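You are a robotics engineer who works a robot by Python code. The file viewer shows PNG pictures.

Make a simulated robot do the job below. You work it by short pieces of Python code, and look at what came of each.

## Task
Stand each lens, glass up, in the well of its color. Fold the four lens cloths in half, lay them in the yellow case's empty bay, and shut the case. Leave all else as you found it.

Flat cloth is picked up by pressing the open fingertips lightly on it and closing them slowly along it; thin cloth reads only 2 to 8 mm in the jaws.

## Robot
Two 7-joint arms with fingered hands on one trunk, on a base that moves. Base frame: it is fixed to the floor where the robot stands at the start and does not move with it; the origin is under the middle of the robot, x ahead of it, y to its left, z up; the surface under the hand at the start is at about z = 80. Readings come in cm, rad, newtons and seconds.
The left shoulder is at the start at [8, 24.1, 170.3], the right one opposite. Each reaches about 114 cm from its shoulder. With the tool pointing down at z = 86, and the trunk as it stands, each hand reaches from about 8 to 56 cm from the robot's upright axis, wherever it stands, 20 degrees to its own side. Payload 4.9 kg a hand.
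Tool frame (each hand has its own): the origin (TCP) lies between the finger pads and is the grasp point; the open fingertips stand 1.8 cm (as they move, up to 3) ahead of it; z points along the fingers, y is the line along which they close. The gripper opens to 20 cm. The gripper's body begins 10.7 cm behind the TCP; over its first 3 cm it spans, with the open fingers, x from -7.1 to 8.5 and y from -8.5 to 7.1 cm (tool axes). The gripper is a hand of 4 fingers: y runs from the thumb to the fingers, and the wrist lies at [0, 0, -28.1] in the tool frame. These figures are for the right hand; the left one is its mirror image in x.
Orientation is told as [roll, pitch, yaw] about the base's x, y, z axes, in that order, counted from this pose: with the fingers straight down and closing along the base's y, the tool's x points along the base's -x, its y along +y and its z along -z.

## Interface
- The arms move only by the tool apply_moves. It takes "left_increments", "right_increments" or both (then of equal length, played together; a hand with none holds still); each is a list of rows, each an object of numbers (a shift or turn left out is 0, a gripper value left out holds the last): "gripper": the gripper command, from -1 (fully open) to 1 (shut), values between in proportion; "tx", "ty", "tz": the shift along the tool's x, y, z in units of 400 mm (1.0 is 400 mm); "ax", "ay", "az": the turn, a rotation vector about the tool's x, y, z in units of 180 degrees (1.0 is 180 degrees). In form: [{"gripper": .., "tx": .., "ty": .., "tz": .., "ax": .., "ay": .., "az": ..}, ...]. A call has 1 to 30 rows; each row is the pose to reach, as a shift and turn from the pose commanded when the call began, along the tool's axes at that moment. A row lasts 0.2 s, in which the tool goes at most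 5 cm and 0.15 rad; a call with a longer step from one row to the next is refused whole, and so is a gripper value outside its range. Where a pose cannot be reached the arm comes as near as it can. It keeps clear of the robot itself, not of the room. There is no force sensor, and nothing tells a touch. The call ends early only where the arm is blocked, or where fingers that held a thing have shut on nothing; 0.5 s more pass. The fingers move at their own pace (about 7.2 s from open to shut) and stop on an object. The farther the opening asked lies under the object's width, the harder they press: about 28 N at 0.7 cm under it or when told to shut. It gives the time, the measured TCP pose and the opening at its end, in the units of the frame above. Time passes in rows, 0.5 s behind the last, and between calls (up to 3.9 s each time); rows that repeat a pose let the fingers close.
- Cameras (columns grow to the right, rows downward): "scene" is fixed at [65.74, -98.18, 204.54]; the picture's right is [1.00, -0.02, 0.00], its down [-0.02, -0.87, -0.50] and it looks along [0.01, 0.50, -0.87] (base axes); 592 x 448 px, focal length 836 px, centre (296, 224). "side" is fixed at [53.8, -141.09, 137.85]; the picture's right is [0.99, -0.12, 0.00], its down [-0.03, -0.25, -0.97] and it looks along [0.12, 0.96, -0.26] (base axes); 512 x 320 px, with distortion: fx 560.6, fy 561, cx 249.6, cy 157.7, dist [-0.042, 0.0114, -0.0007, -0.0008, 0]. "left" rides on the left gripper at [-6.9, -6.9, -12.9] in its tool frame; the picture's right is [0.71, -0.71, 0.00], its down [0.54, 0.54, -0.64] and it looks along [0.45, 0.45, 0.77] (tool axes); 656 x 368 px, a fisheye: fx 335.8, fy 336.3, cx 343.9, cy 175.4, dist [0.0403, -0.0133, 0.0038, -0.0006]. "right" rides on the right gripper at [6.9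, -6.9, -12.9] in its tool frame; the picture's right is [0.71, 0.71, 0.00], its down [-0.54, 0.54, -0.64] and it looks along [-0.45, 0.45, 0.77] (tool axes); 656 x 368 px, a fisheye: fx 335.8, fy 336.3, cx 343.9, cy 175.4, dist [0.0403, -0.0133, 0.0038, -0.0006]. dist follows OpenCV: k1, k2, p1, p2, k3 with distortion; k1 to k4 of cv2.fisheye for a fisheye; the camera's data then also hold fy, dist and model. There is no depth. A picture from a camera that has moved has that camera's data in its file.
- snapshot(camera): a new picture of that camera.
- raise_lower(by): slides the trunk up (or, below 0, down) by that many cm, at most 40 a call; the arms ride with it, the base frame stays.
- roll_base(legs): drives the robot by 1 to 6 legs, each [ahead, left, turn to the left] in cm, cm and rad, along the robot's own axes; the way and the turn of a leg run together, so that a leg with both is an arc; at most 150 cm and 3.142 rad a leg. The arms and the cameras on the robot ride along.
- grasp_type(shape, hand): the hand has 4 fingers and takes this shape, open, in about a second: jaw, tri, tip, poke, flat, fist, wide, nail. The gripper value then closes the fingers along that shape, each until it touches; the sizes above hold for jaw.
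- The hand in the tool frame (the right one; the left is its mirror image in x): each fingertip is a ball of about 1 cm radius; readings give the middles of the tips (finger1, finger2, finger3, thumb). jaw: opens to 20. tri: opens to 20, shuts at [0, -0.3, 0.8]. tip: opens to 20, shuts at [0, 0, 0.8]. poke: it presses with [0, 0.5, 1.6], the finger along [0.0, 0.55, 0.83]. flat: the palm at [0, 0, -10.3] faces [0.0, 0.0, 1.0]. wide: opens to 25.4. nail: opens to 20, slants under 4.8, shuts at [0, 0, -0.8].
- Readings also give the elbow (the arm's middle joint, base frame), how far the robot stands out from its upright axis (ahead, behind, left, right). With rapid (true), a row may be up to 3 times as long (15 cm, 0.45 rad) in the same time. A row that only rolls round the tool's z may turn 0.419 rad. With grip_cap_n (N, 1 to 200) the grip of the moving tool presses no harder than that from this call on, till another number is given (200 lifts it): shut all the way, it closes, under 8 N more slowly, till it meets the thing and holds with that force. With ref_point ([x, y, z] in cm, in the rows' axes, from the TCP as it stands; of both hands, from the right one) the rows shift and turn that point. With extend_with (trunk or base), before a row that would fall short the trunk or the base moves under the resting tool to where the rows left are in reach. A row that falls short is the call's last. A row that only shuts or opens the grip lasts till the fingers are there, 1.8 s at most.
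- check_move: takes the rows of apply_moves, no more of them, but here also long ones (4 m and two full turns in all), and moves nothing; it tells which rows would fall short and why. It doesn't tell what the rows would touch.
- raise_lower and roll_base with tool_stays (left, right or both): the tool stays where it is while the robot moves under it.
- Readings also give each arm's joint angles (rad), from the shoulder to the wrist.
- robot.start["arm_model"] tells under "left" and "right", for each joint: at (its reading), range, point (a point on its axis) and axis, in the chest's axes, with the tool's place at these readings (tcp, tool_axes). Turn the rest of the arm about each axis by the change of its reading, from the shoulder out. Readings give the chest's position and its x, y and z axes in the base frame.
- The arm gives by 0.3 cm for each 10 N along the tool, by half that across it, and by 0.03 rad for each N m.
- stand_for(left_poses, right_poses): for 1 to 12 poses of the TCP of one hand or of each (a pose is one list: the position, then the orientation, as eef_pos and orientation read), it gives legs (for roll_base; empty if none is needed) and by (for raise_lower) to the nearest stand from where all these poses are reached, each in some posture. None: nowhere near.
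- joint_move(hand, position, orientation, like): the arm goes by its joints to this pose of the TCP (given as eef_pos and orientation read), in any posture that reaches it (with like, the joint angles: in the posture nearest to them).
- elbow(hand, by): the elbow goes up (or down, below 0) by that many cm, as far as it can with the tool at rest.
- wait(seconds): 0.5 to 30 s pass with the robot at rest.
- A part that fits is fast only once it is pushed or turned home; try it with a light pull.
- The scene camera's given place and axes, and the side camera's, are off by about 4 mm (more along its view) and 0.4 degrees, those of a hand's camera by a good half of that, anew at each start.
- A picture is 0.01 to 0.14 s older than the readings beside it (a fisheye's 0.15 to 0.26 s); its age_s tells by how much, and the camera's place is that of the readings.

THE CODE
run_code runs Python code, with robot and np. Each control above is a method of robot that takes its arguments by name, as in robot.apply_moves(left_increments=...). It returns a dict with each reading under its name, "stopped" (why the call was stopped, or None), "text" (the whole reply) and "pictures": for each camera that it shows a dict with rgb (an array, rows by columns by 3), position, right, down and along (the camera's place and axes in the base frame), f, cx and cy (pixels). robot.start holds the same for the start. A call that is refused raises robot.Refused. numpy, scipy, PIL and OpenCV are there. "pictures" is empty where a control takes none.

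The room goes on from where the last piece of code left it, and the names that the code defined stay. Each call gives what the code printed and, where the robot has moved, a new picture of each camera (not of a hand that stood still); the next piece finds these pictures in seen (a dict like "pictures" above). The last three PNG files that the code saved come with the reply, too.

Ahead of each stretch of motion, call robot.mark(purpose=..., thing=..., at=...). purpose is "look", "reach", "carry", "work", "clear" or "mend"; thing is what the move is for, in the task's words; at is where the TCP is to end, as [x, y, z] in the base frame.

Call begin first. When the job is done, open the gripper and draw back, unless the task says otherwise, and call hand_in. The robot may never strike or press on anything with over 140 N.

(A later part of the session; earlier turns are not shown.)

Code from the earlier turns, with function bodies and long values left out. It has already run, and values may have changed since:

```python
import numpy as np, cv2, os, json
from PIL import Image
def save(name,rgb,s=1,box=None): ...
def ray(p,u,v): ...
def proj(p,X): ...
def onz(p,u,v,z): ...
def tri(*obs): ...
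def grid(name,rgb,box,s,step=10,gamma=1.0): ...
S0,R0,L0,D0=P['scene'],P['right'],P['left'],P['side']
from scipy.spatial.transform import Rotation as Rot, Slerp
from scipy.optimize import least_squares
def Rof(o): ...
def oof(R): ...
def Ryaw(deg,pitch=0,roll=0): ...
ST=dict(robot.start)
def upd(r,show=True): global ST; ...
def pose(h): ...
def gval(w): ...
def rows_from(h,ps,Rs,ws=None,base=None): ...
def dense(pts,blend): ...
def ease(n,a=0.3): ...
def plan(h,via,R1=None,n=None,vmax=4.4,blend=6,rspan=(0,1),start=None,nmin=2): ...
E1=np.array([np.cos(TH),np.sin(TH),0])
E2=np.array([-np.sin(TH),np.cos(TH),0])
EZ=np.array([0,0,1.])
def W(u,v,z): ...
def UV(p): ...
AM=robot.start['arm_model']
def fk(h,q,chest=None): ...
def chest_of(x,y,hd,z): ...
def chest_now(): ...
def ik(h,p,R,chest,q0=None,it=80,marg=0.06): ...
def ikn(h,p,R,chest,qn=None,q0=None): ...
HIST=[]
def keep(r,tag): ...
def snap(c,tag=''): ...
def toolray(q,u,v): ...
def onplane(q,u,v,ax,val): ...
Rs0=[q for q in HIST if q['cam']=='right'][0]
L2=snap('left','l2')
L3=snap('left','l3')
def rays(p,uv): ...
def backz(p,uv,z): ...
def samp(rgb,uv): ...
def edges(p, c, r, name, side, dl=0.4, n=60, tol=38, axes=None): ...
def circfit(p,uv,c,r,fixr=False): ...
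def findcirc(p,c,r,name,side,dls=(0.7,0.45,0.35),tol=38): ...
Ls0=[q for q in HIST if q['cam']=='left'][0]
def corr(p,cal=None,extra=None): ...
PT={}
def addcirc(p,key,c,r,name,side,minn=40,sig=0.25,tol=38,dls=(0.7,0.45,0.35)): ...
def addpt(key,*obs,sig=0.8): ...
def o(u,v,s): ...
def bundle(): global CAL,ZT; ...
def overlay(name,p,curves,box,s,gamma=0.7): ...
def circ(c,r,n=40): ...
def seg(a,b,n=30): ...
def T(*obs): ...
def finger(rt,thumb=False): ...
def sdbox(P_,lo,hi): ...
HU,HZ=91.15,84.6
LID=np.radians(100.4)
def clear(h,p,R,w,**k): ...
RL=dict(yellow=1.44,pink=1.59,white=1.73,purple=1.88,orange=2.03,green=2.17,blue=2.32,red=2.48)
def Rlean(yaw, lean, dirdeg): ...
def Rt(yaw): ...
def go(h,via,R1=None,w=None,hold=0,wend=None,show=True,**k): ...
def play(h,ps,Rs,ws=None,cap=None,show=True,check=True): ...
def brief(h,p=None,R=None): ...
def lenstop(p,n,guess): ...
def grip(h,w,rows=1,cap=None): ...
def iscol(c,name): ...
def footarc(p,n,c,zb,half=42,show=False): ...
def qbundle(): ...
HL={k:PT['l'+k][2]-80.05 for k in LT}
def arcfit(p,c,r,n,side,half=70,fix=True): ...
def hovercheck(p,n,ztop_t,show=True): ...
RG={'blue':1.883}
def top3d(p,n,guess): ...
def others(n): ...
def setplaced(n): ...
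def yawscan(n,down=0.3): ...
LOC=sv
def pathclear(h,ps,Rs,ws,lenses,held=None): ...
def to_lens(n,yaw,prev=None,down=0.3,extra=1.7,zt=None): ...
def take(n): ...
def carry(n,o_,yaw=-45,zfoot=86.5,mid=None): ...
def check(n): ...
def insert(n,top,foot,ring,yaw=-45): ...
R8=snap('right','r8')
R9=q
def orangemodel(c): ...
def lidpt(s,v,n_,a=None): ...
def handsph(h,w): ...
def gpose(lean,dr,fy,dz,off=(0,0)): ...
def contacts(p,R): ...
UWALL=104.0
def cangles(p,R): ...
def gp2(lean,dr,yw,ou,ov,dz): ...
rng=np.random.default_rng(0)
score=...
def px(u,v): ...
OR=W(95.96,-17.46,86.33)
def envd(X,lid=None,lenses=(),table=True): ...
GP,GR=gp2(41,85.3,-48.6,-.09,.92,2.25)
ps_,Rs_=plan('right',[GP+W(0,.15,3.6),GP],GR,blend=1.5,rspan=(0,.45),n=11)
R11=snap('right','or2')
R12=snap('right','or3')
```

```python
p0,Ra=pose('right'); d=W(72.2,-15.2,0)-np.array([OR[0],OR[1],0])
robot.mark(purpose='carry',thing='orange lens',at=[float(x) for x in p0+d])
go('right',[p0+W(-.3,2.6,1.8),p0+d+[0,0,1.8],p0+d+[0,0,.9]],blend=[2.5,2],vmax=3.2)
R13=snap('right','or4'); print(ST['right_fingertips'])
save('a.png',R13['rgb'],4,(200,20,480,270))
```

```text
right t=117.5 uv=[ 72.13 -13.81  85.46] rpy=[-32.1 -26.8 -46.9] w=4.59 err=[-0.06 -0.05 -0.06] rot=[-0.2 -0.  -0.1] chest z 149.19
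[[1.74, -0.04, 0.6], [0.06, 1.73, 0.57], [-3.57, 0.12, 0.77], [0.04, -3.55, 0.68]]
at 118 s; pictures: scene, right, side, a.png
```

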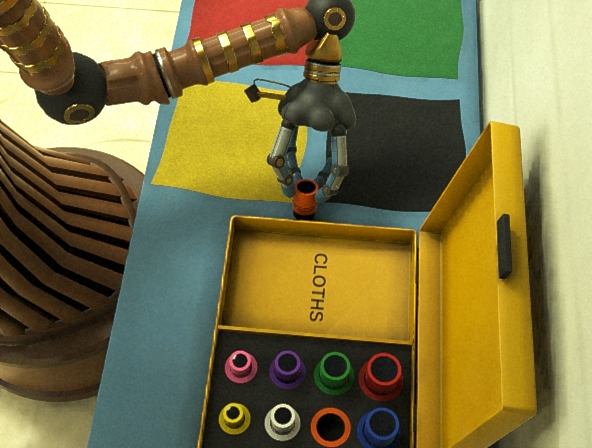

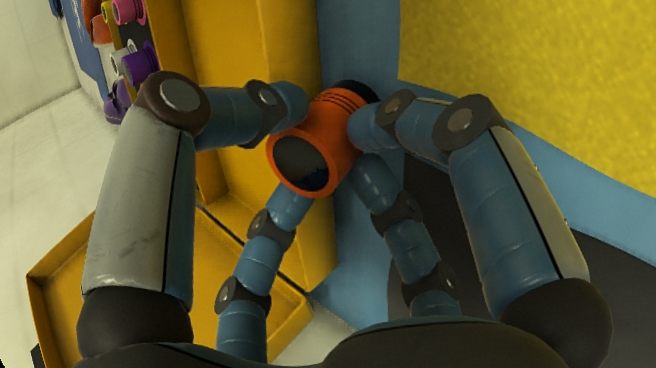

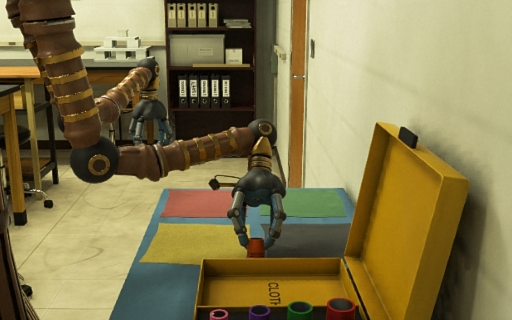

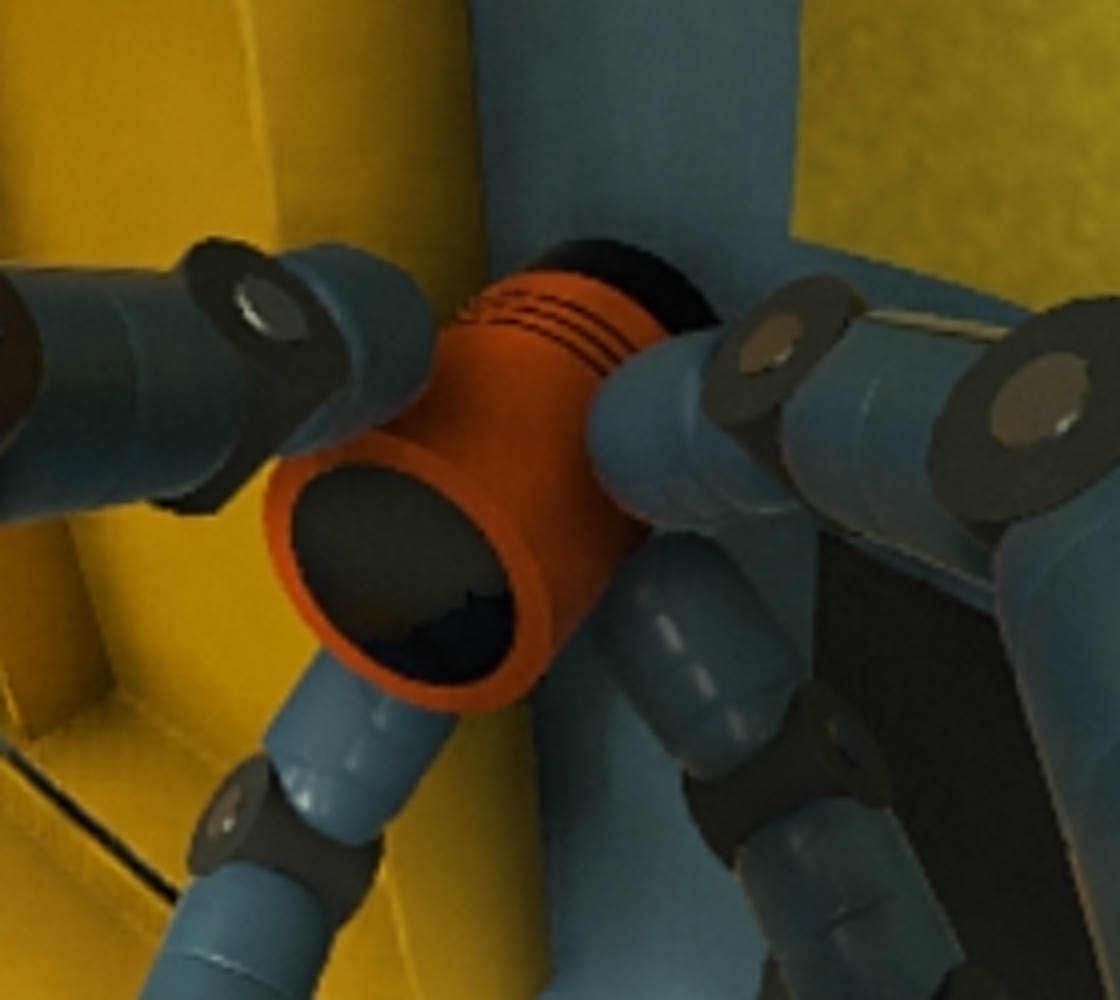

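```python
def lenspose(p,n,top,ax):
    pc=corr(p); H=HL[n]
    def frame(ax):
        ax=ax/np.linalg.norm(ax); ex=np.cross(ax,[1,0,0.]); ex/=np.linalg.norm(ex); return ax,ex,np.cross(ax,ex)
    def onpl(uv,c,ax):
        d=rays(pc,uv); o_=pc['position']; return o_+d*(((c-o_)@ax)/(d@ax))[:,None]
    x=np.r_[top,ax[:2]/ax[2]]
    for dl in(.7,.5,.35,.3):
        ax,ex,ey=frame(np.r_[x[3:],1]); uv=edges(pc,x[:3],RG[n],n,1,dl,axes=(ex,ey),tol=60)
        cb=x[:3]-ax*(H-1.6); ub=edges(pc,cb,RL[n],n,-1,dl*1.2,n=120,axes=(ex,ey),tol=25)
        if len(ub):
            X=onpl(ub,cb,ax)-cb; dv=pc['position']-cb; dv-=ax*(dv@ax); cs=X@dv/np.linalg.norm(X,axis=1)/np.linalg.norm(dv); ub=ub[cs>.75]
        def f(x):
            ax=np.r_[x[3:],1]; ax=ax/np.linalg.norm(ax); r=np.linalg.norm(onpl(uv,x[:3],ax)-x[:3],axis=1)-RG[n]
            if len(ub)>5 and dl<.6: cb=x[:3]-ax*(H-1.6); r=np.r_[r,.5*(np.linalg.norm(onpl(ub,cb,ax)-cb,axis=1)-RL[n])]
            return r
        s=least_squares(f,x,loss='soft_l1',f_scale=.03); x=s.x
    ax=frame(np.r_[x[3:],1]); print('n',len(uv),len(ub),'res',s.fun.std().round(3))
    return x[:3],ax[0],[x[:3]+RG[n]*(np.cos(t)*ax[1]+np.sin(t)*ax[2]) for t in np.linspace(0,6.28,30)],[x[:3]-ax[0]*(H-1.6)+RL[n]*(np.cos(t)*ax[1]+np.sin(t)*ax[2]) for t in np.linspace(0,6.28,30)]
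t0=W(72.2,-14.9,87.4); top,ax,c1,c2=lenspose(R13,'orange',t0,EZ+.22*E2)
print(UV(top).round(2),UV(ax).round(3),np.degrees(np.arccos(ax[2])),'foot',UV(top-ax*HL['orange']).round(2))
overlay('a.png',R13,[np.array(c1),np.array(c2)],(240,50,420,220),6,.7)
t2,a2,_,_=lenspose(R12,'orange',OR,EZ+.05*E2); print(UV(t2).round(2),UV(a2).round(3))
t2,a2,_,_=lenspose(R11,'orange',OR,EZ); print(UV(t2).round(2),UV(a2).round(3))
```

```text
n 60 2 res 0.007
[ 72.2  -15.13  87.11] [0.015 0.252 0.967] 14.649085211315255 foot [ 72.11 -16.71  81.05]
n 51 0 res 0.008
[ 96.08 -17.56  86.42] [0.008 0.075 0.997]
n 60 4 res 0.007
[ 96.05 -17.51  86.31] [-0.003  0.004  1.   ]
at 118 s; pictures: a.png
```

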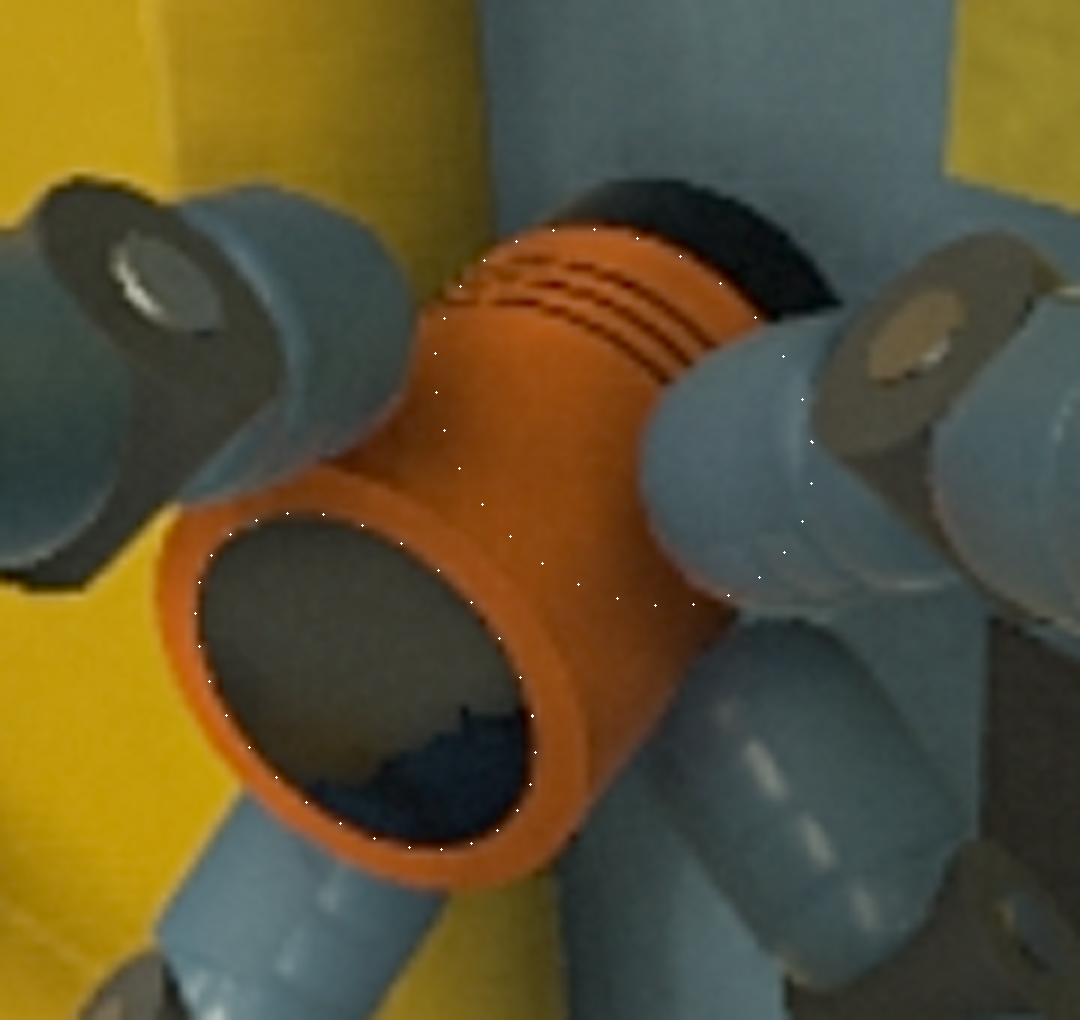

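```python
q=snap('right','or5'); top,ax,_,_=lenspose(q,'orange',top,ax); print(UV(top).round(2),np.degrees(np.arccos(ax[2])))
p0,Ra=pose('right'); foot=top-ax*HL['orange']
rv=np.cross(ax,EZ); rv=rv/np.linalg.norm(rv)*np.arccos(ax[2]); Q=Rot.from_rotvec(rv).as_matrix()
f1=W(72.2,-15.7,80.0); p1=f1+Q@(p0-foot); R1_=Q@Ra
ps_,Rs_=plan('right',[p1+[0,0,.8],p1],R1_,n=6,blend=.6,rspan=(0,.6))
print(pathclear('right',ps_,Rs_,[4.6]*6,{}))
robot.mark(purpose='carry',thing='orange lens',at=[float(x) for x in p1])
play('right',ps_,Rs_)
q=snap('right','or6'); top,ax,_,_=lenspose(q,'orange',f1+[0,0,6.3],EZ); print(UV(top).round(2),np.degrees(np.arccos(ax[2])))
if np.degrees(np.arccos(ax[2]))<8 and top[2]<86.7:
    grip('right',6.8)
    q=snap('right','or7'); top,ax,_,_=lenspose(q,'orange',f1+[0,0,6.3],EZ); print(UV(top).round(2),np.degrees(np.arccos(ax[2])))
```

```text
n 60 3 res 0.007
[ 72.2  -15.12  87.11] 14.625913686698107
(2.16, 'table', 5)
right t=118.9 uv=[ 72.17 -14.06  85.08] rpy=[-20.  -17.8 -51.4] w=4.59 err=[ 0.02 -0.05  0.08] rot=[-0.3 -0.2  0.1] chest z 149.19
n 60 4 res 0.006
[ 72.22 -15.71  86.36] 0.7191967471858175
right t=120.4 uv=[ 72.17 -14.01  85.07] rpy=[-20.  -17.8 -51.4] w=6.99 chest z 149.19
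[[4.17, 0.06, 0.77], [0.05, 4.3, 0.74], [-4.46, 0.01, 0.82], [0.01, -4.35, 0.82]] None
n 60 12 res 0.007
[ 72.19 -15.74  86.39] 0.26828456124781225
at 120 s; pictures: scene, right, side
```

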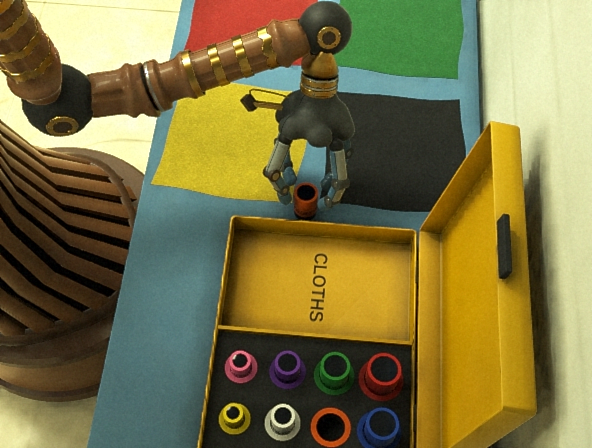

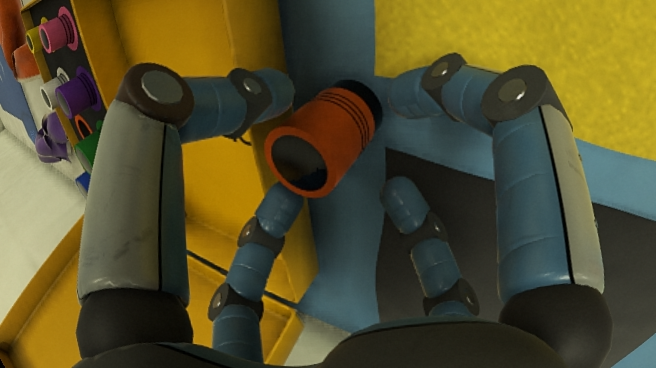

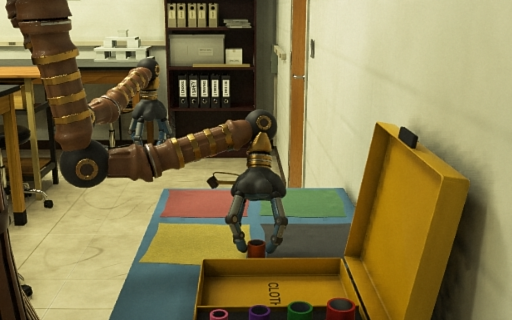

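```python
n='orange'; top[2]=86.33; LOC[n]=(top.copy(),RL[n]); g=top-[0,0,.25]
ps_,Rs_=plan('right',[g],Rt(-45),n=6)
print([min(clear('right',p,R,6.8,lenses=LOC).items(),key=lambda x:x[1]) for p,R in zip(ps_,Rs_)])
robot.mark(purpose='reach',thing='orange lens',at=[float(x) for x in g])
play('right',ps_,Rs_)
o_=take(n)
robot.mark(purpose='carry',thing='orange lens',at=[float(PT['worange'][0]),float(PT['worange'][1]),86.9])
r=upd(robot.raise_lower(by=8.7),False)
p0,Ra=pose('right'); dz=HL[n]+o_[2]; hov=np.array([*PT['w'+n][:2],PT['w'+n][2]+0.9+dz]); hov[:2]-=(Rt(-45)@o_)[:2]
ps_,Rs_=plan('right',[[hov[0],hov[1],p0[2]+.2],hov],Rt(-45),blend=3)
m=9
for a,b in zip([p0]+ps_[:-1],ps_):
    for f in(.33,.66,1):
        D=envd(circ(a*(1-f)+b*f-[0,0,dz],RL[n],16),lenses=others(n),table=False); m=min(m,min(d.min() for d in D.values()))
print(m,pathclear('right',ps_,Rs_,[4.1]*len(ps_),others(n)))
if m>.6:
    play('right',ps_,Rs_); hv=check(n)
```

```text
[('orange', 0.38), ('orange', 0.6), ('orange', 0.84), ('case', 0.91), ('case', 0.65), ('case', 0.53)]
right t=122.0 uv=[ 72.24 -15.82  86.04] rpy=[ -0.1   0.  -51.3] w=6.94 err=[ 0.05 -0.07 -0.04] rot=[-0.1  0.1  0. ] chest z 149.19
right t=124.3 uv=[ 72.2  -15.78  85.98] rpy=[ -0.2   0.1 -51.3] w=3.89 chest z 149.19
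[[2.86, -0.02, 0.78], [0.01, 2.44, 0.72], [-2.58, -0.02, 0.69], [0.05, -2.93, 0.72]] None
top in tool [ 0.08 -0.17 -0.55] moved [-0.17 -0.1   0.2 ]
0.8184708569106718 (2.29, 'blue', 12)
right t=129.7 uv=[ 79.18 -54.14  89.89] rpy=[  0.2   0.1 -51.3] w=3.86 err=[-0.13  0.02 -0.1 ] rot=[ 0.2 -0.1  0. ] chest z 157.85
top-ring [ 0.01 -0.05  7.12] foot-ring [ 0.22 -0.03  0.85] ring-map [-0.16  0.04  0.  ] 47 arc 31 0.007
at 130 s; pictures: scene, right, left, side
```

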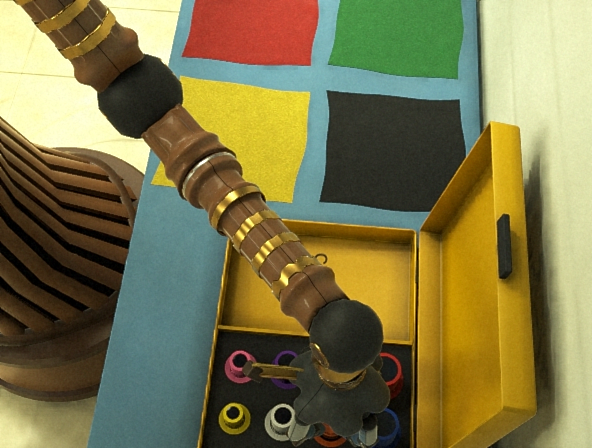

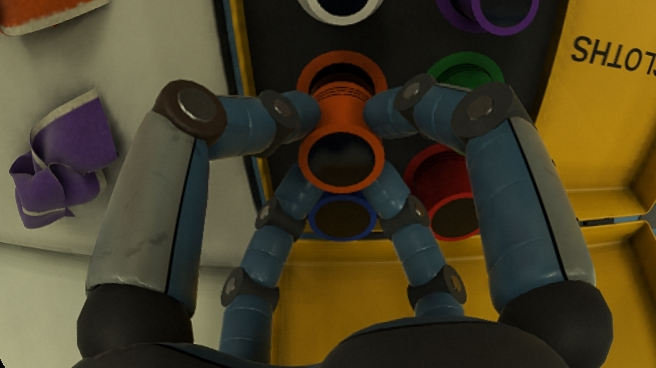

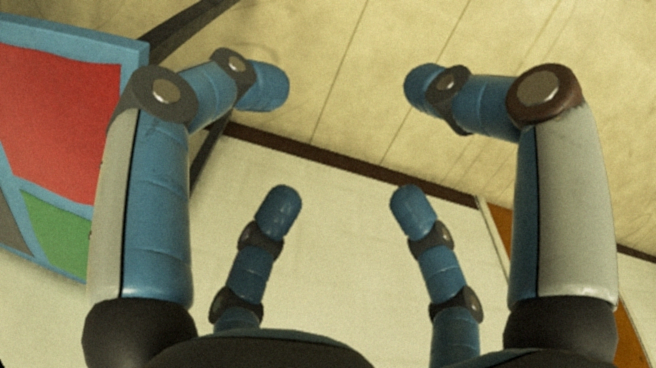

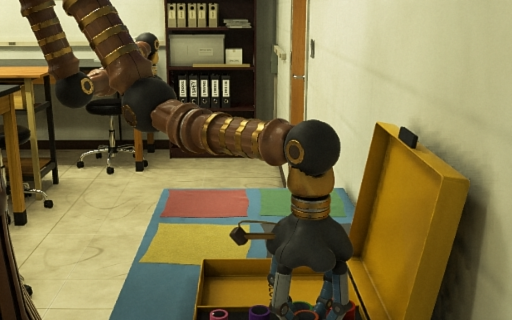

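```python
if insert('orange',*hv):
    setplaced('orange')
    p0,Ra=pose('right')
    robot.mark(purpose='clear',thing='orange lens',at=[float(x) for x in p0+[0,0,7]])
    grip('right',2*RL['orange']+.9)
    q=snap('right','rel_orange'); print(UV(top3d(q,'orange',LOC['orange'][0])-LOC['orange'][0]).round(2))
# top view of the cloths from the scene camera
def ortho(p,z,box,res=12):
    u=np.arange(box[0],box[1],1/res); v=np.arange(box[3],box[2],-1/res)
    Ug,Vg=np.meshgrid(u,v); X=Ug[...,None]*E1+Vg[...,None]*E2+z*EZ
    uv=proj(corr(p),X.reshape(-1,3)).reshape(*Ug.shape,2).astype(np.float32)
    im=cv2.remap(p['rgb'],uv[...,0],uv[...,1],cv2.INTER_CUBIC)
    for a in range(int(np.ceil(box[0]/5))*5,int(box[1]),5):
        x=int((a-box[0])*res); cv2.line(im,(x,0),(x,8),(255,255,255),1); cv2.putText(im,str(a),(x-8,22),0,.4,(255,255,255),1)
    for a in range(int(np.ceil(box[2]/5))*5,int(box[3]),5):
        y=int((box[3]-a)*res); cv2.line(im,(0,y),(8,y),(255,255,255),1); cv2.putText(im,str(a),(10,y+4),0,.4,(255,255,255),1)
    return im
Image.fromarray(ortho(S0,80.2,(40,105,-20,45),14)).save('a.png')
Image.fromarray(ortho(L2,80.2,(40,105,-20,45),14)).save('b.png')
```

```text
right t=131.7 uv=[ 79.22 -54.04  86.72] rpy=[  0.1   0.  -51.2] w=3.89 err=[0.1  0.06 0.24] rot=[ 0.1 -0.1  0.1] chest z 157.86
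orange foot z 81.02 off [0.11 0.08]
right t=133.0 uv=[ 79.14 -54.1   86.49] rpy=[  0.2   0.1 -51.3] w=5.02 chest z 157.85
[[3.3, -0.03, 0.75], [0.01, 3.29, 0.76], [-3.28, -0.12, 0.79], [-0.02, -3.38, 0.74]] None
[ 0.02  0.12 -0.01]
at 133 s; pictures: scene, right, side, a.png, b.png
```

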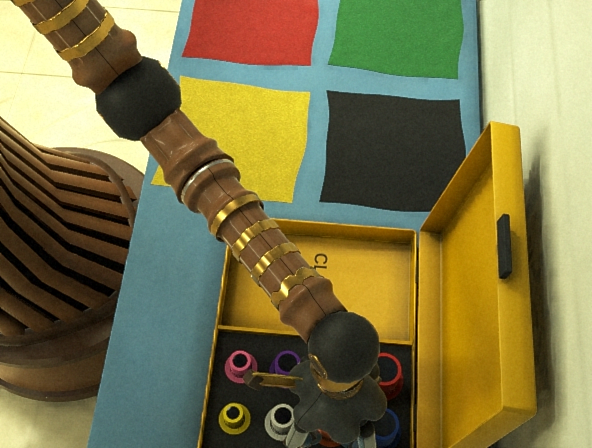

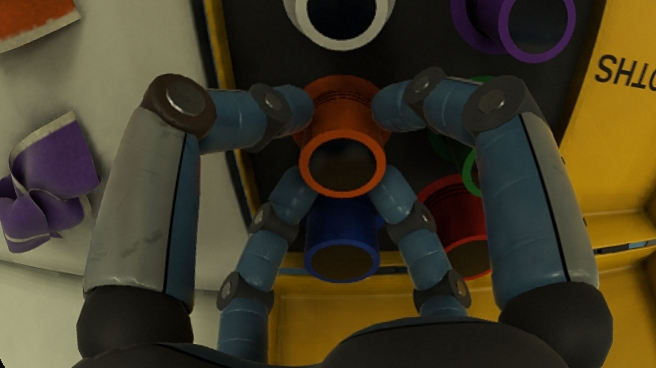

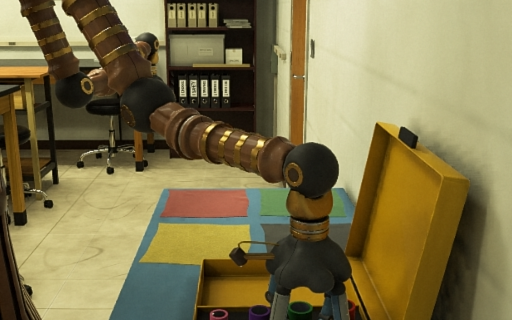

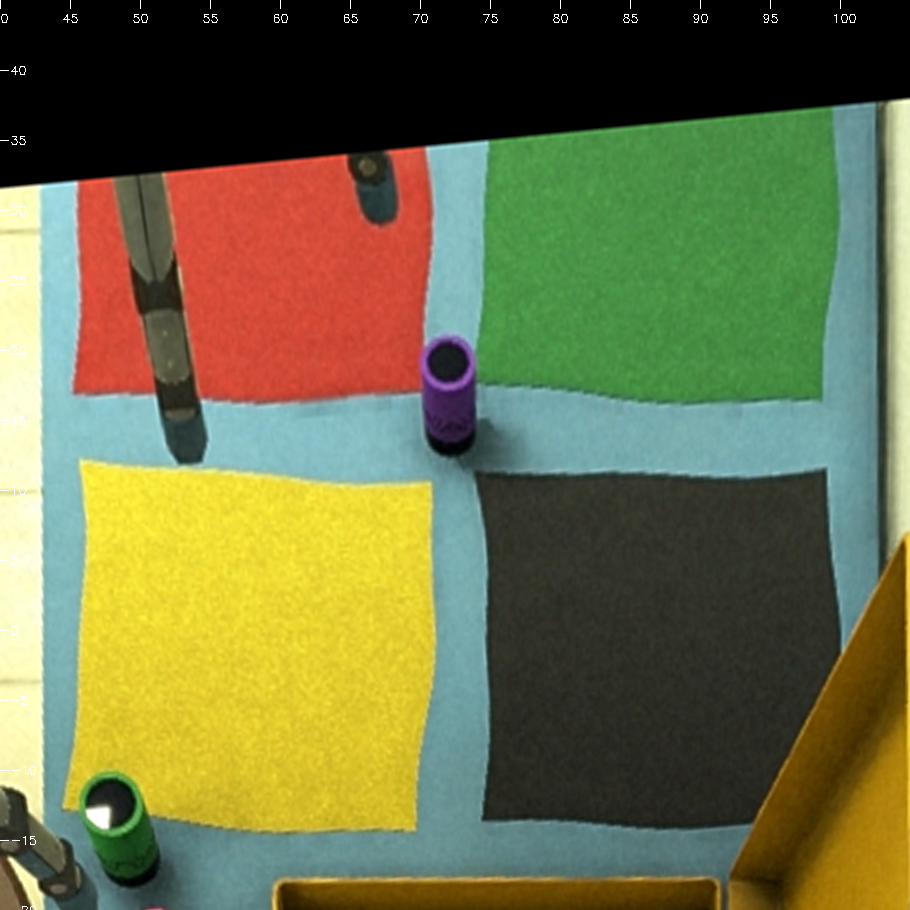

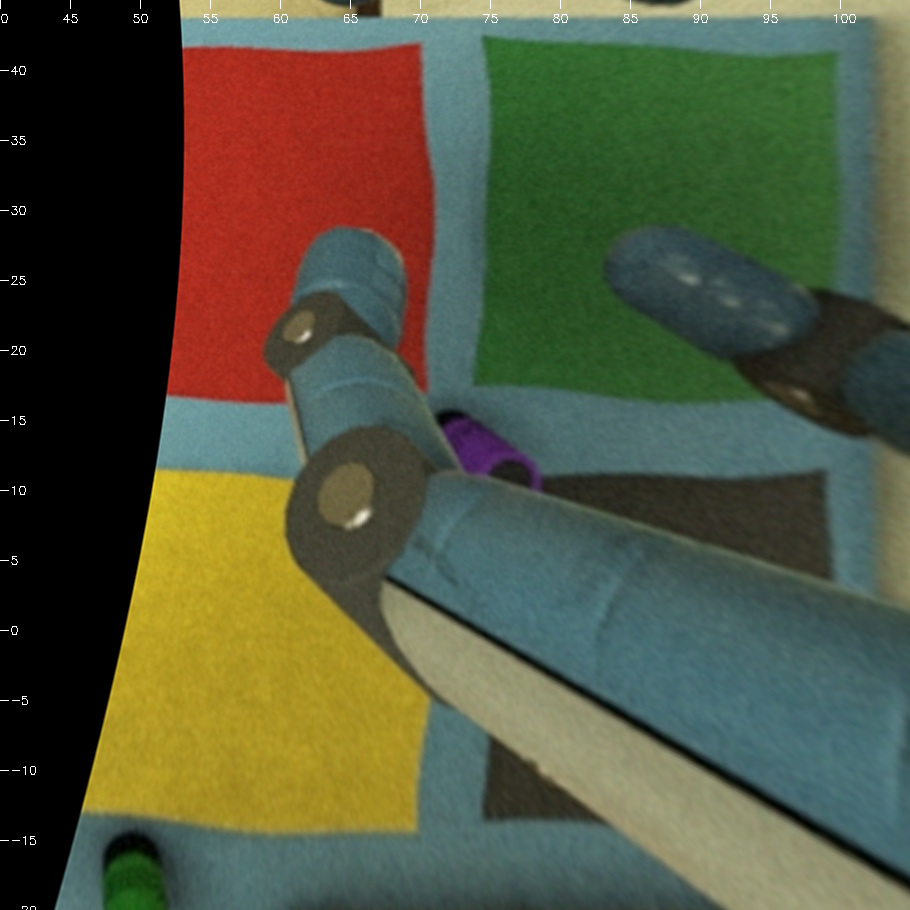

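```python
def edgeprof(p,a,b,half=1.5,n=200,z=80.2):
    a=np.array(a,float);b=np.array(b,float); d=(b-a)/np.linalg.norm(b-a); nn=np.array([-d[1],d[0]])
    s=np.linspace(0,np.linalg.norm(b-a),n); t=np.linspace(-half,half,121)
    G=a+s[:,None,None]*d+t[None,:,None]*nn; X=G[...,:1]*E1+G[...,1:]*E2+z*EZ
    uv=proj(corr(p),X.reshape(-1,3)).reshape(n,len(t),2); pr=samp(p['rgb'],uv); out=[]
    for i in range(n):
        if uv[i].min()<1 or uv[i,:,0].max()>p['rgb'].shape[1]-2 or uv[i,:,1].max()>p['rgb'].shape[0]-2: out.append(np.nan); continue
        lo=pr[i,:8].mean(0);hi=pr[i,-8:].mean(0); dd=hi-lo; f=np.clip((pr[i]-lo)@dd/(dd@dd),-.2,1.2)
        k=np.argmin(np.abs(np.convolve(f,np.ones(5)/5,'same')[5:-5]-.5))+5; sl=slice(max(0,k-12),k+13); g=f[sl]
        out.append(t[sl][-1]-g.sum()*(t[1]-t[0]) if np.linalg.norm(dd)>25 else np.nan)
    return s,np.array(out)
print([(i,q['cam'],q['tag']) for i,q in enumerate(HIST)][-30:])
try:
    import matplotlib; matplotlib.use('Agg'); import matplotlib.pyplot as plt; print('mpl')
except Exception as e: print(e)
def plot(name,series):
    im=np.full((250*len(series),1300,3),255,np.uint8)
    for j,(lab,s,e) in enumerate(series):
        for k in range(26): cv2.line(im,(25+k*50,j*250),(25+k*50,j*250+245),(225,225,225),1)
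        for a,b in zip(s,e):
            if np.isfinite(b) and abs(b)<1.2: cv2.circle(im,(int(25+a*50),int(j*250+125-b*110)),1,(200,0,0),-1)
        cv2.putText(im,lab,(30,j*250+20),0,.6,(0,0,0),1)
    Image.fromarray(im).save(name)
plot('a.png',[('red far L3',*edgeprof(L3,(70.3,17),(69.94,42))),('green near L3',*edgeprof(L3,(74.03,17.59),(74.7,42.3))),('yellow far R8',*edgeprof(R8,(69.64,-14.24),(70.75,10.53))),('yellow -v R0',*edgeprof(Rs0,(44.58,-12.83),(69.64,-14.24))),('yellow +v L0',*edgeprof(Ls0,(45.68,12.04),(70.75,10.53)))])
save('b.png',(255*(R9['rgb']/255.)**.8).astype(np.uint8),2.2)
```

```text
[(25, 'right', 'hov_white'), (26, 'right', 'in_white'), (27, 'right', 'rel_white'), (28, 'right', 'pre_yellow'), (29, 'right', 'grip_yellow'), (30, 'right', 'hov_yellow'), (31, 'right', 'in_yellow'), (32, 'right', 'rel_yellow'), (33, 'right', 'pre_pink'), (34, 'right', 'grip_pink'), (35, 'right', 'hov_pink'), (36, 'right', 'in_pink'), (37, 'right', 'rel_pink'), (38, 'right', 'r8'), (39, 'right', 'pre_purple'), (40, 'right', 'grip_purple'), (41, 'right', 'hov_purple'), (42, 'right', 'in_purple'), (43, 'right', 'rel_purple'), (44, 'right', 'or1'), (45, 'right', 'or2'), (46, 'right', 'or3'), (47, 'right', 'or4'), (48, 'right', 'or5'), (49, 'right', 'or6'), (50, 'right', 'or7'), (51, 'right', 'grip_orange'), (52, 'right', 'hov_orange'), (53, 'right', 'in_orange'), (54, 'right', 'rel_orange')]
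No module named 'matplotlib'
at 133 s; pictures: a.png, b.png
```

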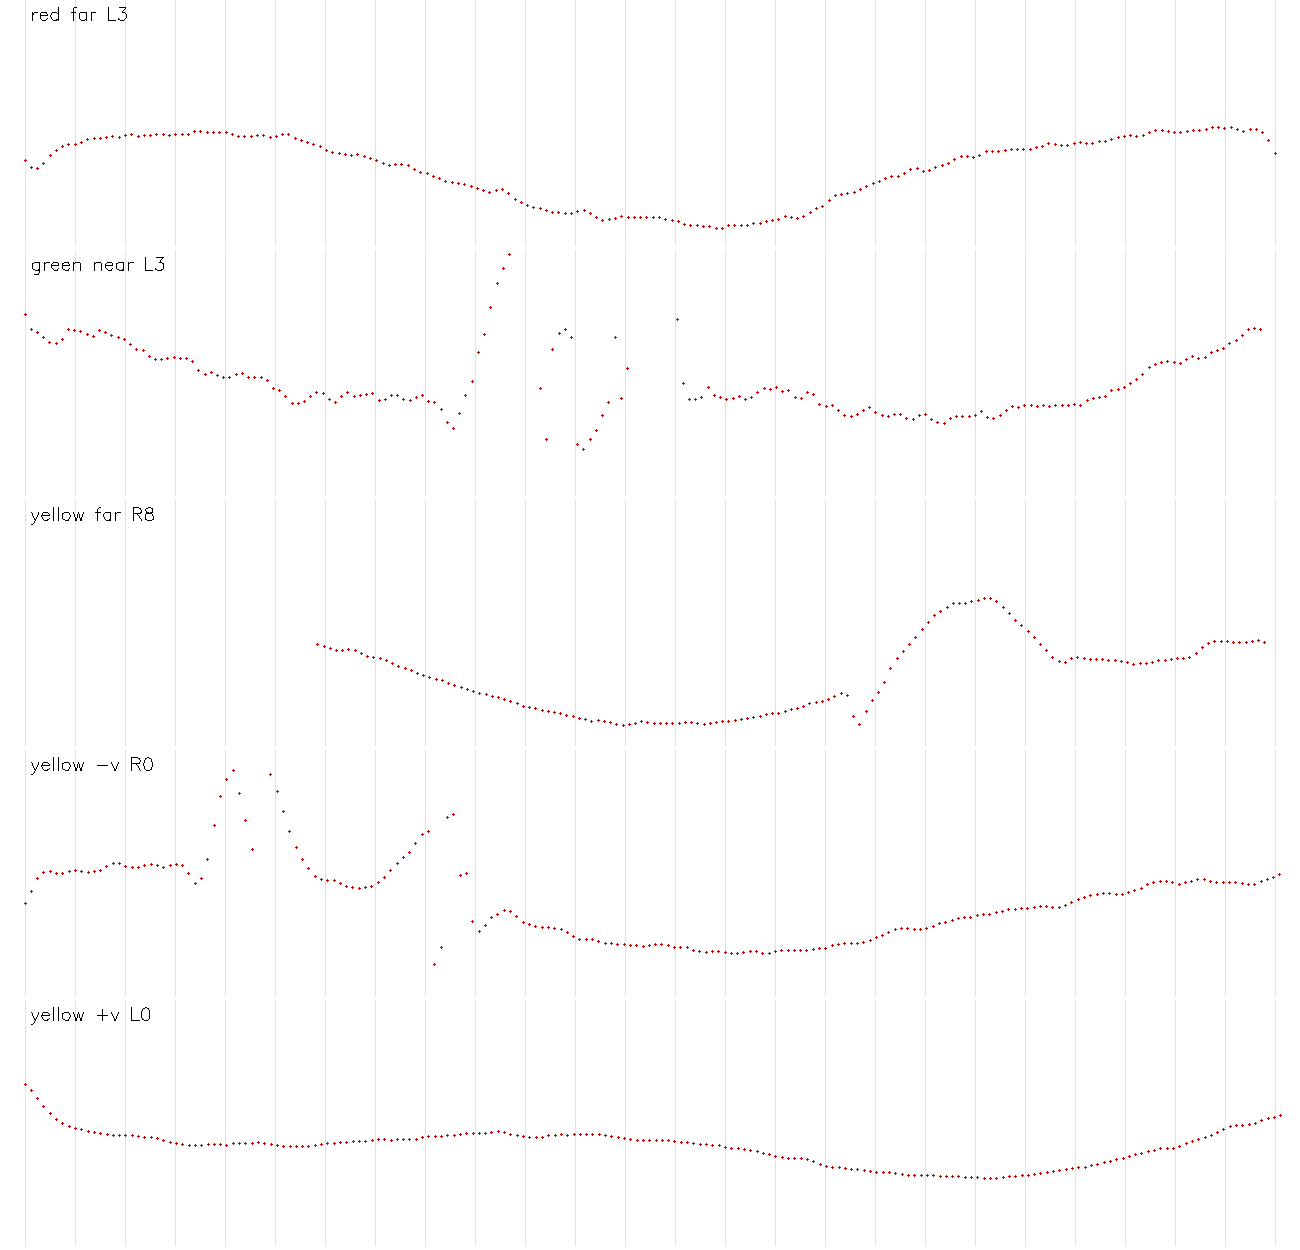

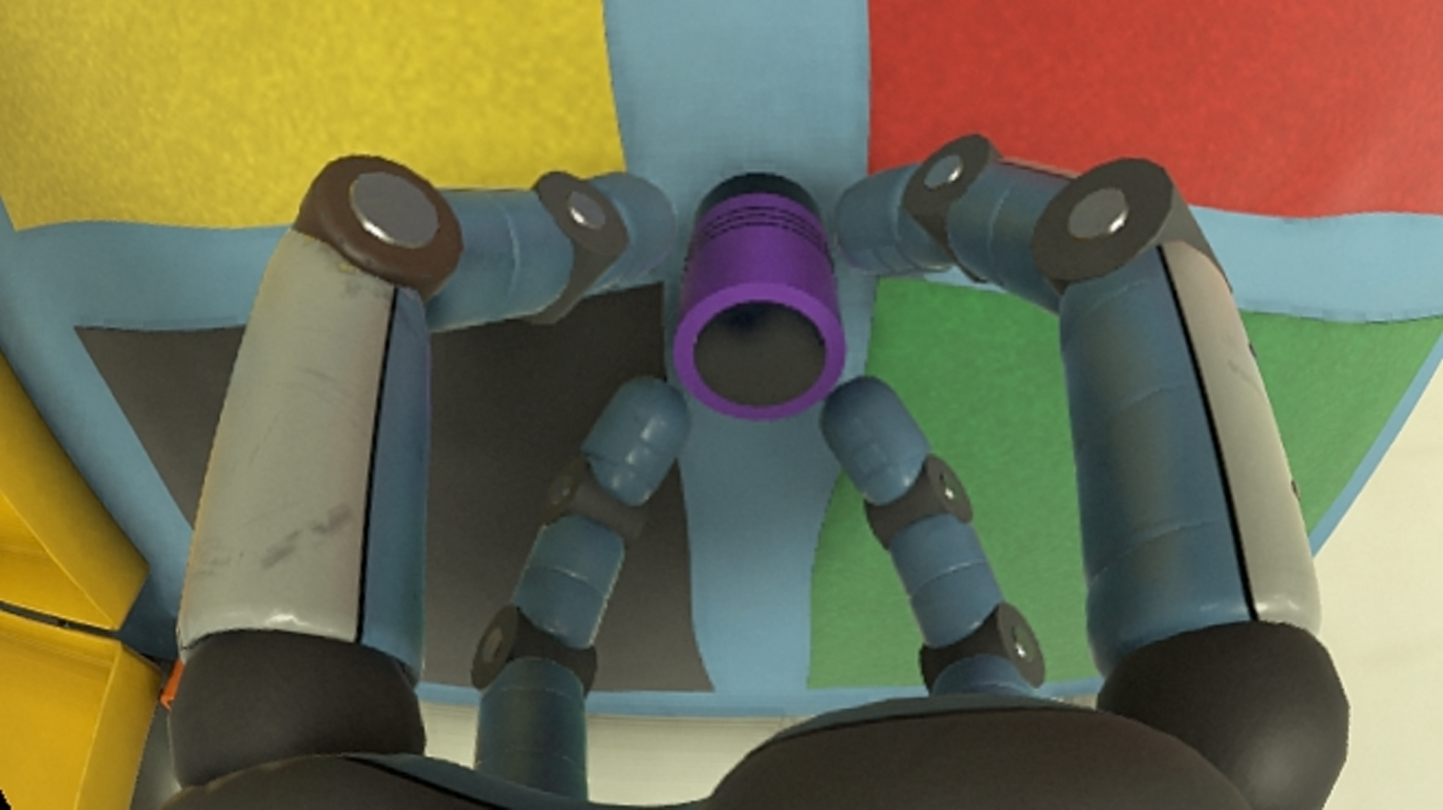

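```python
def bar(c,phi,s):
    d=np.cos(np.radians(phi))*E1+np.sin(np.radians(phi))*E2; c=W(*c)
    return {'left':(c+s*d,Rt(-135+phi-90)),'right':(c-s*d,Rt(-45+phi-90))}
def segdist(a,b,c,d):
    t=np.linspace(0,1,25)[:,None]; A=a+t*(b-a); B=c+t*(d-c); return np.linalg.norm(A[:,None]-B[None],axis=2).min()
QN={'right':np.array([0.0,0.5,0.0,1.3,0,-1.6,0]),'left':np.array([0.0,0.5,0.0,1.3,0,-1.6,-1.2])}
def test(st,items):
    ch=chest_of(*st); print(st)
    for nm,c,phi,s in items:
        B=bar(c,phi,s); o_={}
        for h in B: o_[h]=ikn(h,*B[h],ch,QN[h])
        L_,R_=o_['left'][2],o_['right'][2]
        d=min(segdist(L_[3],L_[5],R_[3],R_[5]),segdist(L_[3],L_[5],R_[5],B['right'][0]),segdist(R_[3],R_[5],L_[5],B['left'][0]))
        print(f"  {nm:10s}",*[f"{h} e={o_[h][1]:.1f} {o_[h][0].round(1)} el={o_[h][2][3].round(0)}" for h in B],'gap',round(d,1))
IT=[('yel',(58,-1.5,81.8),90,13),('yel up',(58,-1.5,94.5),90,10.8),('turn',(68,-7,94.5),45,10.8),('pre',(75.6,-14,94.5),0,10.8),('bay',(75.6,-37,82.8),0,10.8),('bay up',(75.6,-37,92),0,10.8),('blk',(87.2,-1.4,81.8),90,13),('red',(57.9,29.1,81.8),90,13),('red up',(57.9,29.1,94.5),90,10.8)]
test((10,-17,-.3,147),IT); test((9,-17,-.25,146),IT)
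```

```text
(10, -17, -0.3, 147)
  yel        left e=0.0 [ 0.1 -0.3  0.2  2.1  0.1 -1.8 -0.9] el=[ 18.   6. 103.] right e=0.0 [-0.3  0.1 -0.5  1.7  0.1 -1.8 -0.2] el=[ 20. -41. 103.] gap 25.9
  yel up     left e=0.0 [-1.3 -0.7  1.1  2.3  0.6 -1.9 -0.1] el=[ 29.  29. 110.] right e=0.0 [ 0.2  0.6 -1.4  1.9  0.6 -1.9  0.4] el=[ 35. -52. 111.] gap 21.6
  turn       left e=0.0 [ 1.1  0.6 -1.4  1.9  0.6 -1.9 -0.9] el=[ 46.  19. 110.] right e=0.0 [ 0.3  0.6 -1.3  1.9  0.6 -1.9  1.1] el=[ 35. -53. 111.] gap 21.4
  pre        left e=0.0 [ 0.2  0.6 -0.5  1.5  0.3 -1.9 -1.8] el=[ 52.  -0. 111.] right e=0.0 [ 0.1  0.6 -1.2  1.8  0.6 -1.9  1.8] el=[ 36. -50. 111.] gap 10.5
  bay        left e=0.0 [-0.3  0.8 -0.2  0.7  0.2 -1.5 -1.7] el=[ 52. -18. 119.] right e=0.0 [-0.1  0.1 -0.2  1.8  0.  -1.9  0.9] el=[ 20. -44. 103.] gap 13.5
  bay up     left e=0.0 [-0.3  0.8 -0.3  1.   0.2 -1.7 -1.7] el=[ 53. -17. 118.] right e=0.0 [ 0.8  0.5 -1.4  1.9  0.5 -1.9  1.4] el=[ 24. -61. 108.] gap 13.6
  blk        left e=0.0 [ 0.1  0.4  0.2  1.3 -0.1 -1.7 -0.9] el=[ 47.   1. 108.] right e=0.0 [-0.5  0.9 -0.2  0.5  0.2 -1.4 -0.4] el=[ 47. -35. 121.] gap 25.8
  red        left e=0.0 [ 0.4  0.1  0.7  1.8 -0.1 -1.8 -1.7] el=[ 33.   7. 103.] right e=0.0 [-0.8  0.7 -0.6  0.9  0.4 -1.5  0.4] el=[ 37. -25. 115.] gap 16.3
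  red up     left e=0.0 [-0.2  0.6  1.5  2.  -0.7 -1.9 -2.2] el=[ 50.  -5. 110.] right e=0.0 [-0.8  0.8 -0.7  1.1  0.5 -1.8  0.4] el=[ 39. -24. 118.] gap 4.3
(9, -17, -0.25, 146)
  yel        left e=0.0 [ 0.1 -0.2  0.2  2.1  0.  -1.9 -0.9] el=[ 18.   6. 101.] right e=0.0 [-0.3  0.1 -0.5  1.7  0.1 -1.9 -0.2] el=[ 20. -41. 102.] gap 25.9
  yel up     left e=0.8 [ 1.8 -0.6 -1.2  2.3 -0.7 -1.9 -1.6] el=[ 27. -22. 109.] right e=0.0 [ 0.3  0.6 -1.4  1.9  0.7 -1.9  0.4] el=[ 36. -53. 110.] gap 15.6
  turn       left e=0.0 [ 1.   0.6 -1.3  1.8  0.7 -1.9 -0.9] el=[ 46.  19. 110.] right e=0.0 [ 0.3  0.6 -1.4  1.9  0.7 -1.9  1.1] el=[ 36. -54. 110.] gap 21.4
  pre        left e=0.0 [ 0.1  0.6 -0.4  1.4  0.2 -1.9 -1.9] el=[ 51.  -2. 111.] right e=0.0 [ 0.2  0.6 -1.2  1.8  0.6 -1.9  1.8] el=[ 37. -51. 111.] gap 9.5
  bay        left e=0.0 [-0.4  0.9 -0.2  0.5  0.2 -1.4 -1.7] el=[ 52. -19. 121.] right e=0.0 [-0.1  0.1 -0.2  1.8  0.  -1.9  0.9] el=[ 20. -43. 102.] gap 13.4
  bay up     left e=0.0 [-0.4  0.8 -0.3  0.9  0.2 -1.7 -1.7] el=[ 52. -17. 119.] right e=0.0 [-1.3  0.5  1.4  1.9 -0.6 -1.9  0.3] el=[ 26. -24. 108.] gap 13.4
  blk        left e=0.0 [ 0.1  0.5  0.2  1.3 -0.1 -1.7 -0.9] el=[ 47.   2. 108.] right e=0.0 [-0.4  0.8 -0.2  0.6  0.2 -1.4 -0.4] el=[ 46. -35. 119.] gap 25.8
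  red        left e=0.0 [ 0.4  0.1  0.6  1.7 -0.1 -1.9 -1.7] el=[ 32.   8. 102.] right e=0.0 [-0.8  0.7 -0.6  1.   0.4 -1.6  0.4] el=[ 37. -25. 114.] gap 16.9
  red up     left e=0.0 [-0.2  0.6  1.5  2.  -0.7 -1.9 -2.2] el=[ 49.  -4. 110.] right e=0.0 [-0.8  0.8 -0.6  1.2  0.4 -1.8  0.4] el=[ 39. -24. 117.] gap 4.8
at 133 s; pictures: none, as the robot has not moved
```

```python
def swivel_ik(h,p,R,ch,sw,q0=None):
    m=AM[h]; lo,hi=np.array(m['range']).T; sgn=1 if h=='left' else -1
    def f(q):
        t,Rt_,pts,axs=fk(h,q,ch); S_,E_,W_=pts[1],pts[3],pts[5]; a=(W_-S_)/np.linalg.norm(W_-S_)
        side=np.cross(EZ,a); side/=np.linalg.norm(side); dn=np.cross(side,a); dn*=-np.sign(dn[2])
        e=E_-S_; ang=np.arctan2(sgn*(e@side),e@dn)
        return np.r_[np.array(p)-t,30*Rot.from_matrix(R@Rt_.T).as_rotvec(),2*(ang-np.radians(sw))]
    if q0 is None: q0=np.array([0.8,0.6,-1.1,1.6,0.5,-1.6,0 if h=='right' else -1.])
    s=least_squares(f,np.clip(q0,lo+.05,hi-.05),bounds=(lo+.04,hi-.04),max_nfev=60); return s.x,np.linalg.norm(s.fun[:6])
def barpath(keys,step=3.5):
    out=[]
    for (c0,f0,s0),(c1,f1,s1) in zip(keys[:-1],keys[1:]):
        c0=np.array(c0,float);c1=np.array(c1,float); n=int(np.ceil(max(np.linalg.norm(c1-c0)/step,abs(f1-f0)/8,1)))
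        for t in np.linspace(0,1,n+1)[1:]: out.append((c0+(c1-c0)*t,f0+(f1-f0)*t,s0+(s1-s0)*t))
    return out
def simul(st,keys,sw=50,q=None):
    ch=chest_of(*st); B=bar(*keys[0]); 
    if q is None: q={h:swivel_ik(h,*B[h],ch,sw)[0] for h in B}
    q=dict(q); q00=dict(q); worst={h:0 for h in B}; gap=99; emin={h:9 for h in B}
    for k in [keys[0]]+barpath(keys):
        B=bar(*k); pts={}
        for h in B:
            q[h],e,pts[h]=ik(h,*B[h],ch,q[h],it=25,marg=.04); worst[h]=max(worst[h],e); emin[h]=min(emin[h],q[h][3])
        L_,R_=pts['left'],pts['right']
        gap=min(gap,segdist(L_[3],L_[5],R_[3],R_[5]),segdist(L_[3],L_[5],R_[5],B['right'][0]),segdist(R_[3],R_[5],L_[5],B['left'][0]))
    return {h:round(worst[h],1) for h in B},round(gap,1),{h:round(emin[h],2) for h in B},{h:q00[h].round(1) for h in B}
CC=dict(yellow=(58,-1.5),black=(87.2,-1.4),red=(57.9,29.1),green=(87.1,29.2))
def keysfor(n):
    u,v=CC[n]; k=[((u,v,81.8),90,13),((u,v,94.5),90,10.8)]
    if v>10: k+=[((u*.5+36,5,94.5),70,10.8)]
    k+=[((72,-8,94.5),35,10.8),((75.6,-22,94.5),0,10.8),((75.6,-37,82.8),0,10.8),((75.6,-37,92),0,10.8)]
    return k
for st in[(10,-10,-.35,146),(10,-12,-.25,145),(11,-6,-.4,143),(11,-8,-.3,142),(10,-14,-.35,149)]:
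    print(st)
    for n in('yellow','black','red'): print('  ',n,*simul(st,keysfor(n)))
```

```text
(10, -10, -0.35, 146)
   yellow {'left': np.float64(0.1), 'right': np.float64(0.0)} 15.2 {'left': np.float64(0.19), 'right': np.float64(1.72)} {'left': array([ 1.8,  0.7, -2.2,  2.1,  0.6, -1.6,  0. ]), 'right': array([ 0.5,  0.7, -1.7,  1.8,  0.7, -1.6,  0.3])}
   black {'left': np.float64(0.1), 'right': np.float64(0.0)} 15.2 {'left': np.float64(0.19), 'right': np.float64(0.6)} {'left': array([ 1. ,  0.7, -1.4,  1.4,  0.7, -1.6, -0.2]), 'right': array([-0.2,  1. , -1. ,  0.6,  0.8, -1.3, -0.3])}
   red {'left': np.float64(27.6), 'right': np.float64(0.0)} 5.7 {'left': np.float64(0.07), 'right': np.float64(1.17)} {'left': array([-0.9, -0.7,  1.3,  1.9,  0.6, -1.6, -0.8]), 'right': array([-0.5,  0.8, -1.2,  1.2,  0.7, -1.5,  0.5])}
(10, -12, -0.25, 145)
   yellow {'left': np.float64(1.7), 'right': np.float64(0.0)} 13.3 {'left': np.float64(0.07), 'right': np.float64(1.81)} {'left': array([ 1.7,  0.7, -2.1,  2.1,  0.6, -1.7, -0. ]), 'right': array([ 0.6,  0.7, -1.8,  1.8,  0.7, -1.7,  0.4])}
   black {'left': np.float64(1.7), 'right': np.float64(0.0)} 13.4 {'left': np.float64(0.07), 'right': np.float64(0.82)} {'left': array([ 0.8,  0.8, -1.3,  1.3,  0.7, -1.6, -0.3]), 'right': array([-0.1,  0.9, -1.1,  0.8,  0.8, -1.4, -0.2])}
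   red {'left': np.float64(12.0), 'right': np.float64(0.0)} 0.5 {'left': np.float64(1.29), 'right': np.float64(1.21)} {'left': array([ 1.8,  0.1, -1. ,  1.9,  0.1, -1.9, -1.4]), 'right': array([-0.4,  0.8, -1.3,  1.2,  0.7, -1.5,  0.6])}
(11, -6, -0.4, 143)
   yellow {'left': np.float64(0.0), 'right': np.float64(0.0)} 16.4 {'left': np.float64(0.35), 'right': np.float64(1.74)} {'left': array([ 1.8,  0.7, -2.2,  2.2,  0.6, -1.7,  0.1]), 'right': array([ 0.6,  0.7, -1.7,  1.9,  0.7, -1.7,  0.2])}
   black {'left': np.float64(0.0), 'right': np.float64(0.0)} 16.4 {'left': np.float64(0.35), 'right': np.float64(0.74)} {'left': array([ 1. ,  0.8, -1.4,  1.5,  0.7, -1.6, -0.2]), 'right': array([-0.2,  1. , -1. ,  0.7,  0.8, -1.4, -0.3])}
   red {'left': np.float64(29.6), 'right': np.float64(0.0)} 7.5 {'left': np.float64(0.35), 'right': np.float64(1.33)} {'left': array([-0.8, -0.7,  1.2,  2. ,  0.6, -1.7, -0.7]), 'right': array([-0.4,  0.8, -1.3,  1.3,  0.8, -1.6,  0.5])}
(11, -8, -0.3, 142)
   yellow {'left': np.float64(1.7), 'right': np.float64(0.0)} 13.7 {'left': np.float64(0.07), 'right': np.float64(1.84)} {'left': array([ 1.7,  0.7, -2.1,  2.2,  0.6, -1.7,  0.1]), 'right': array([ 0.7,  0.7, -1.8,  1.9,  0.7, -1.7,  0.3])}
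   black {'left': np.float64(1.7), 'right': np.float64(0.0)} 13.8 {'left': np.float64(0.07), 'right': np.float64(0.93)} {'left': array([ 0.9,  0.8, -1.3,  1.4,  0.8, -1.6, -0.2]), 'right': array([-0. ,  0.9, -1.1,  0.9,  0.8, -1.5, -0.2])}
   red {'left': np.float64(11.1), 'right': np.float64(0.0)} 3.1 {'left': np.float64(0.07), 'right': np.float64(1.37)} {'left': array([-1. , -0.7,  1.3,  2. ,  0.7, -1.7, -0.7]), 'right': array([-0.3,  0.8, -1.3,  1.4,  0.8, -1.6,  0.6])}
(10, -14, -0.35, 149)
   yellow {'left': np.float64(41.7), 'right': np.float64(0.0)} 5.3 {'left': np.float64(0.52), 'right': np.float64(1.68)} {'left': array([-1.2, -0.7,  0.9,  2.1,  0.5, -1.6, -0.1]), 'right': array([ 0.4,  0.7, -1.7,  1.7,  0.6, -1.6,  0.3])}
   black {'left': np.float64(0.0), 'right': np.float64(20.5)} 0.7 {'left': np.float64(0.52), 'right': np.float64(0.07)} {'left': array([ 1. ,  0.7, -1.4,  1.3,  0.7, -1.5, -0.3]), 'right': array([-0.5,  1.1, -1. ,  0.2,  1. , -1.2, -0.4])}
   red {'left': np.float64(3.7), 'right': np.float64(0.0)} 15.5 {'left': np.float64(0.52), 'right': np.float64(0.95)} {'left': array([ 1.8,  0.1, -0.8,  1.8,  0. , -1.8, -1.5]), 'right': array([-0.6,  0.8, -1.2,  1. ,  0.7, -1.4,  0.5])}
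at 133 s; pictures: none, as the robot has not moved
```

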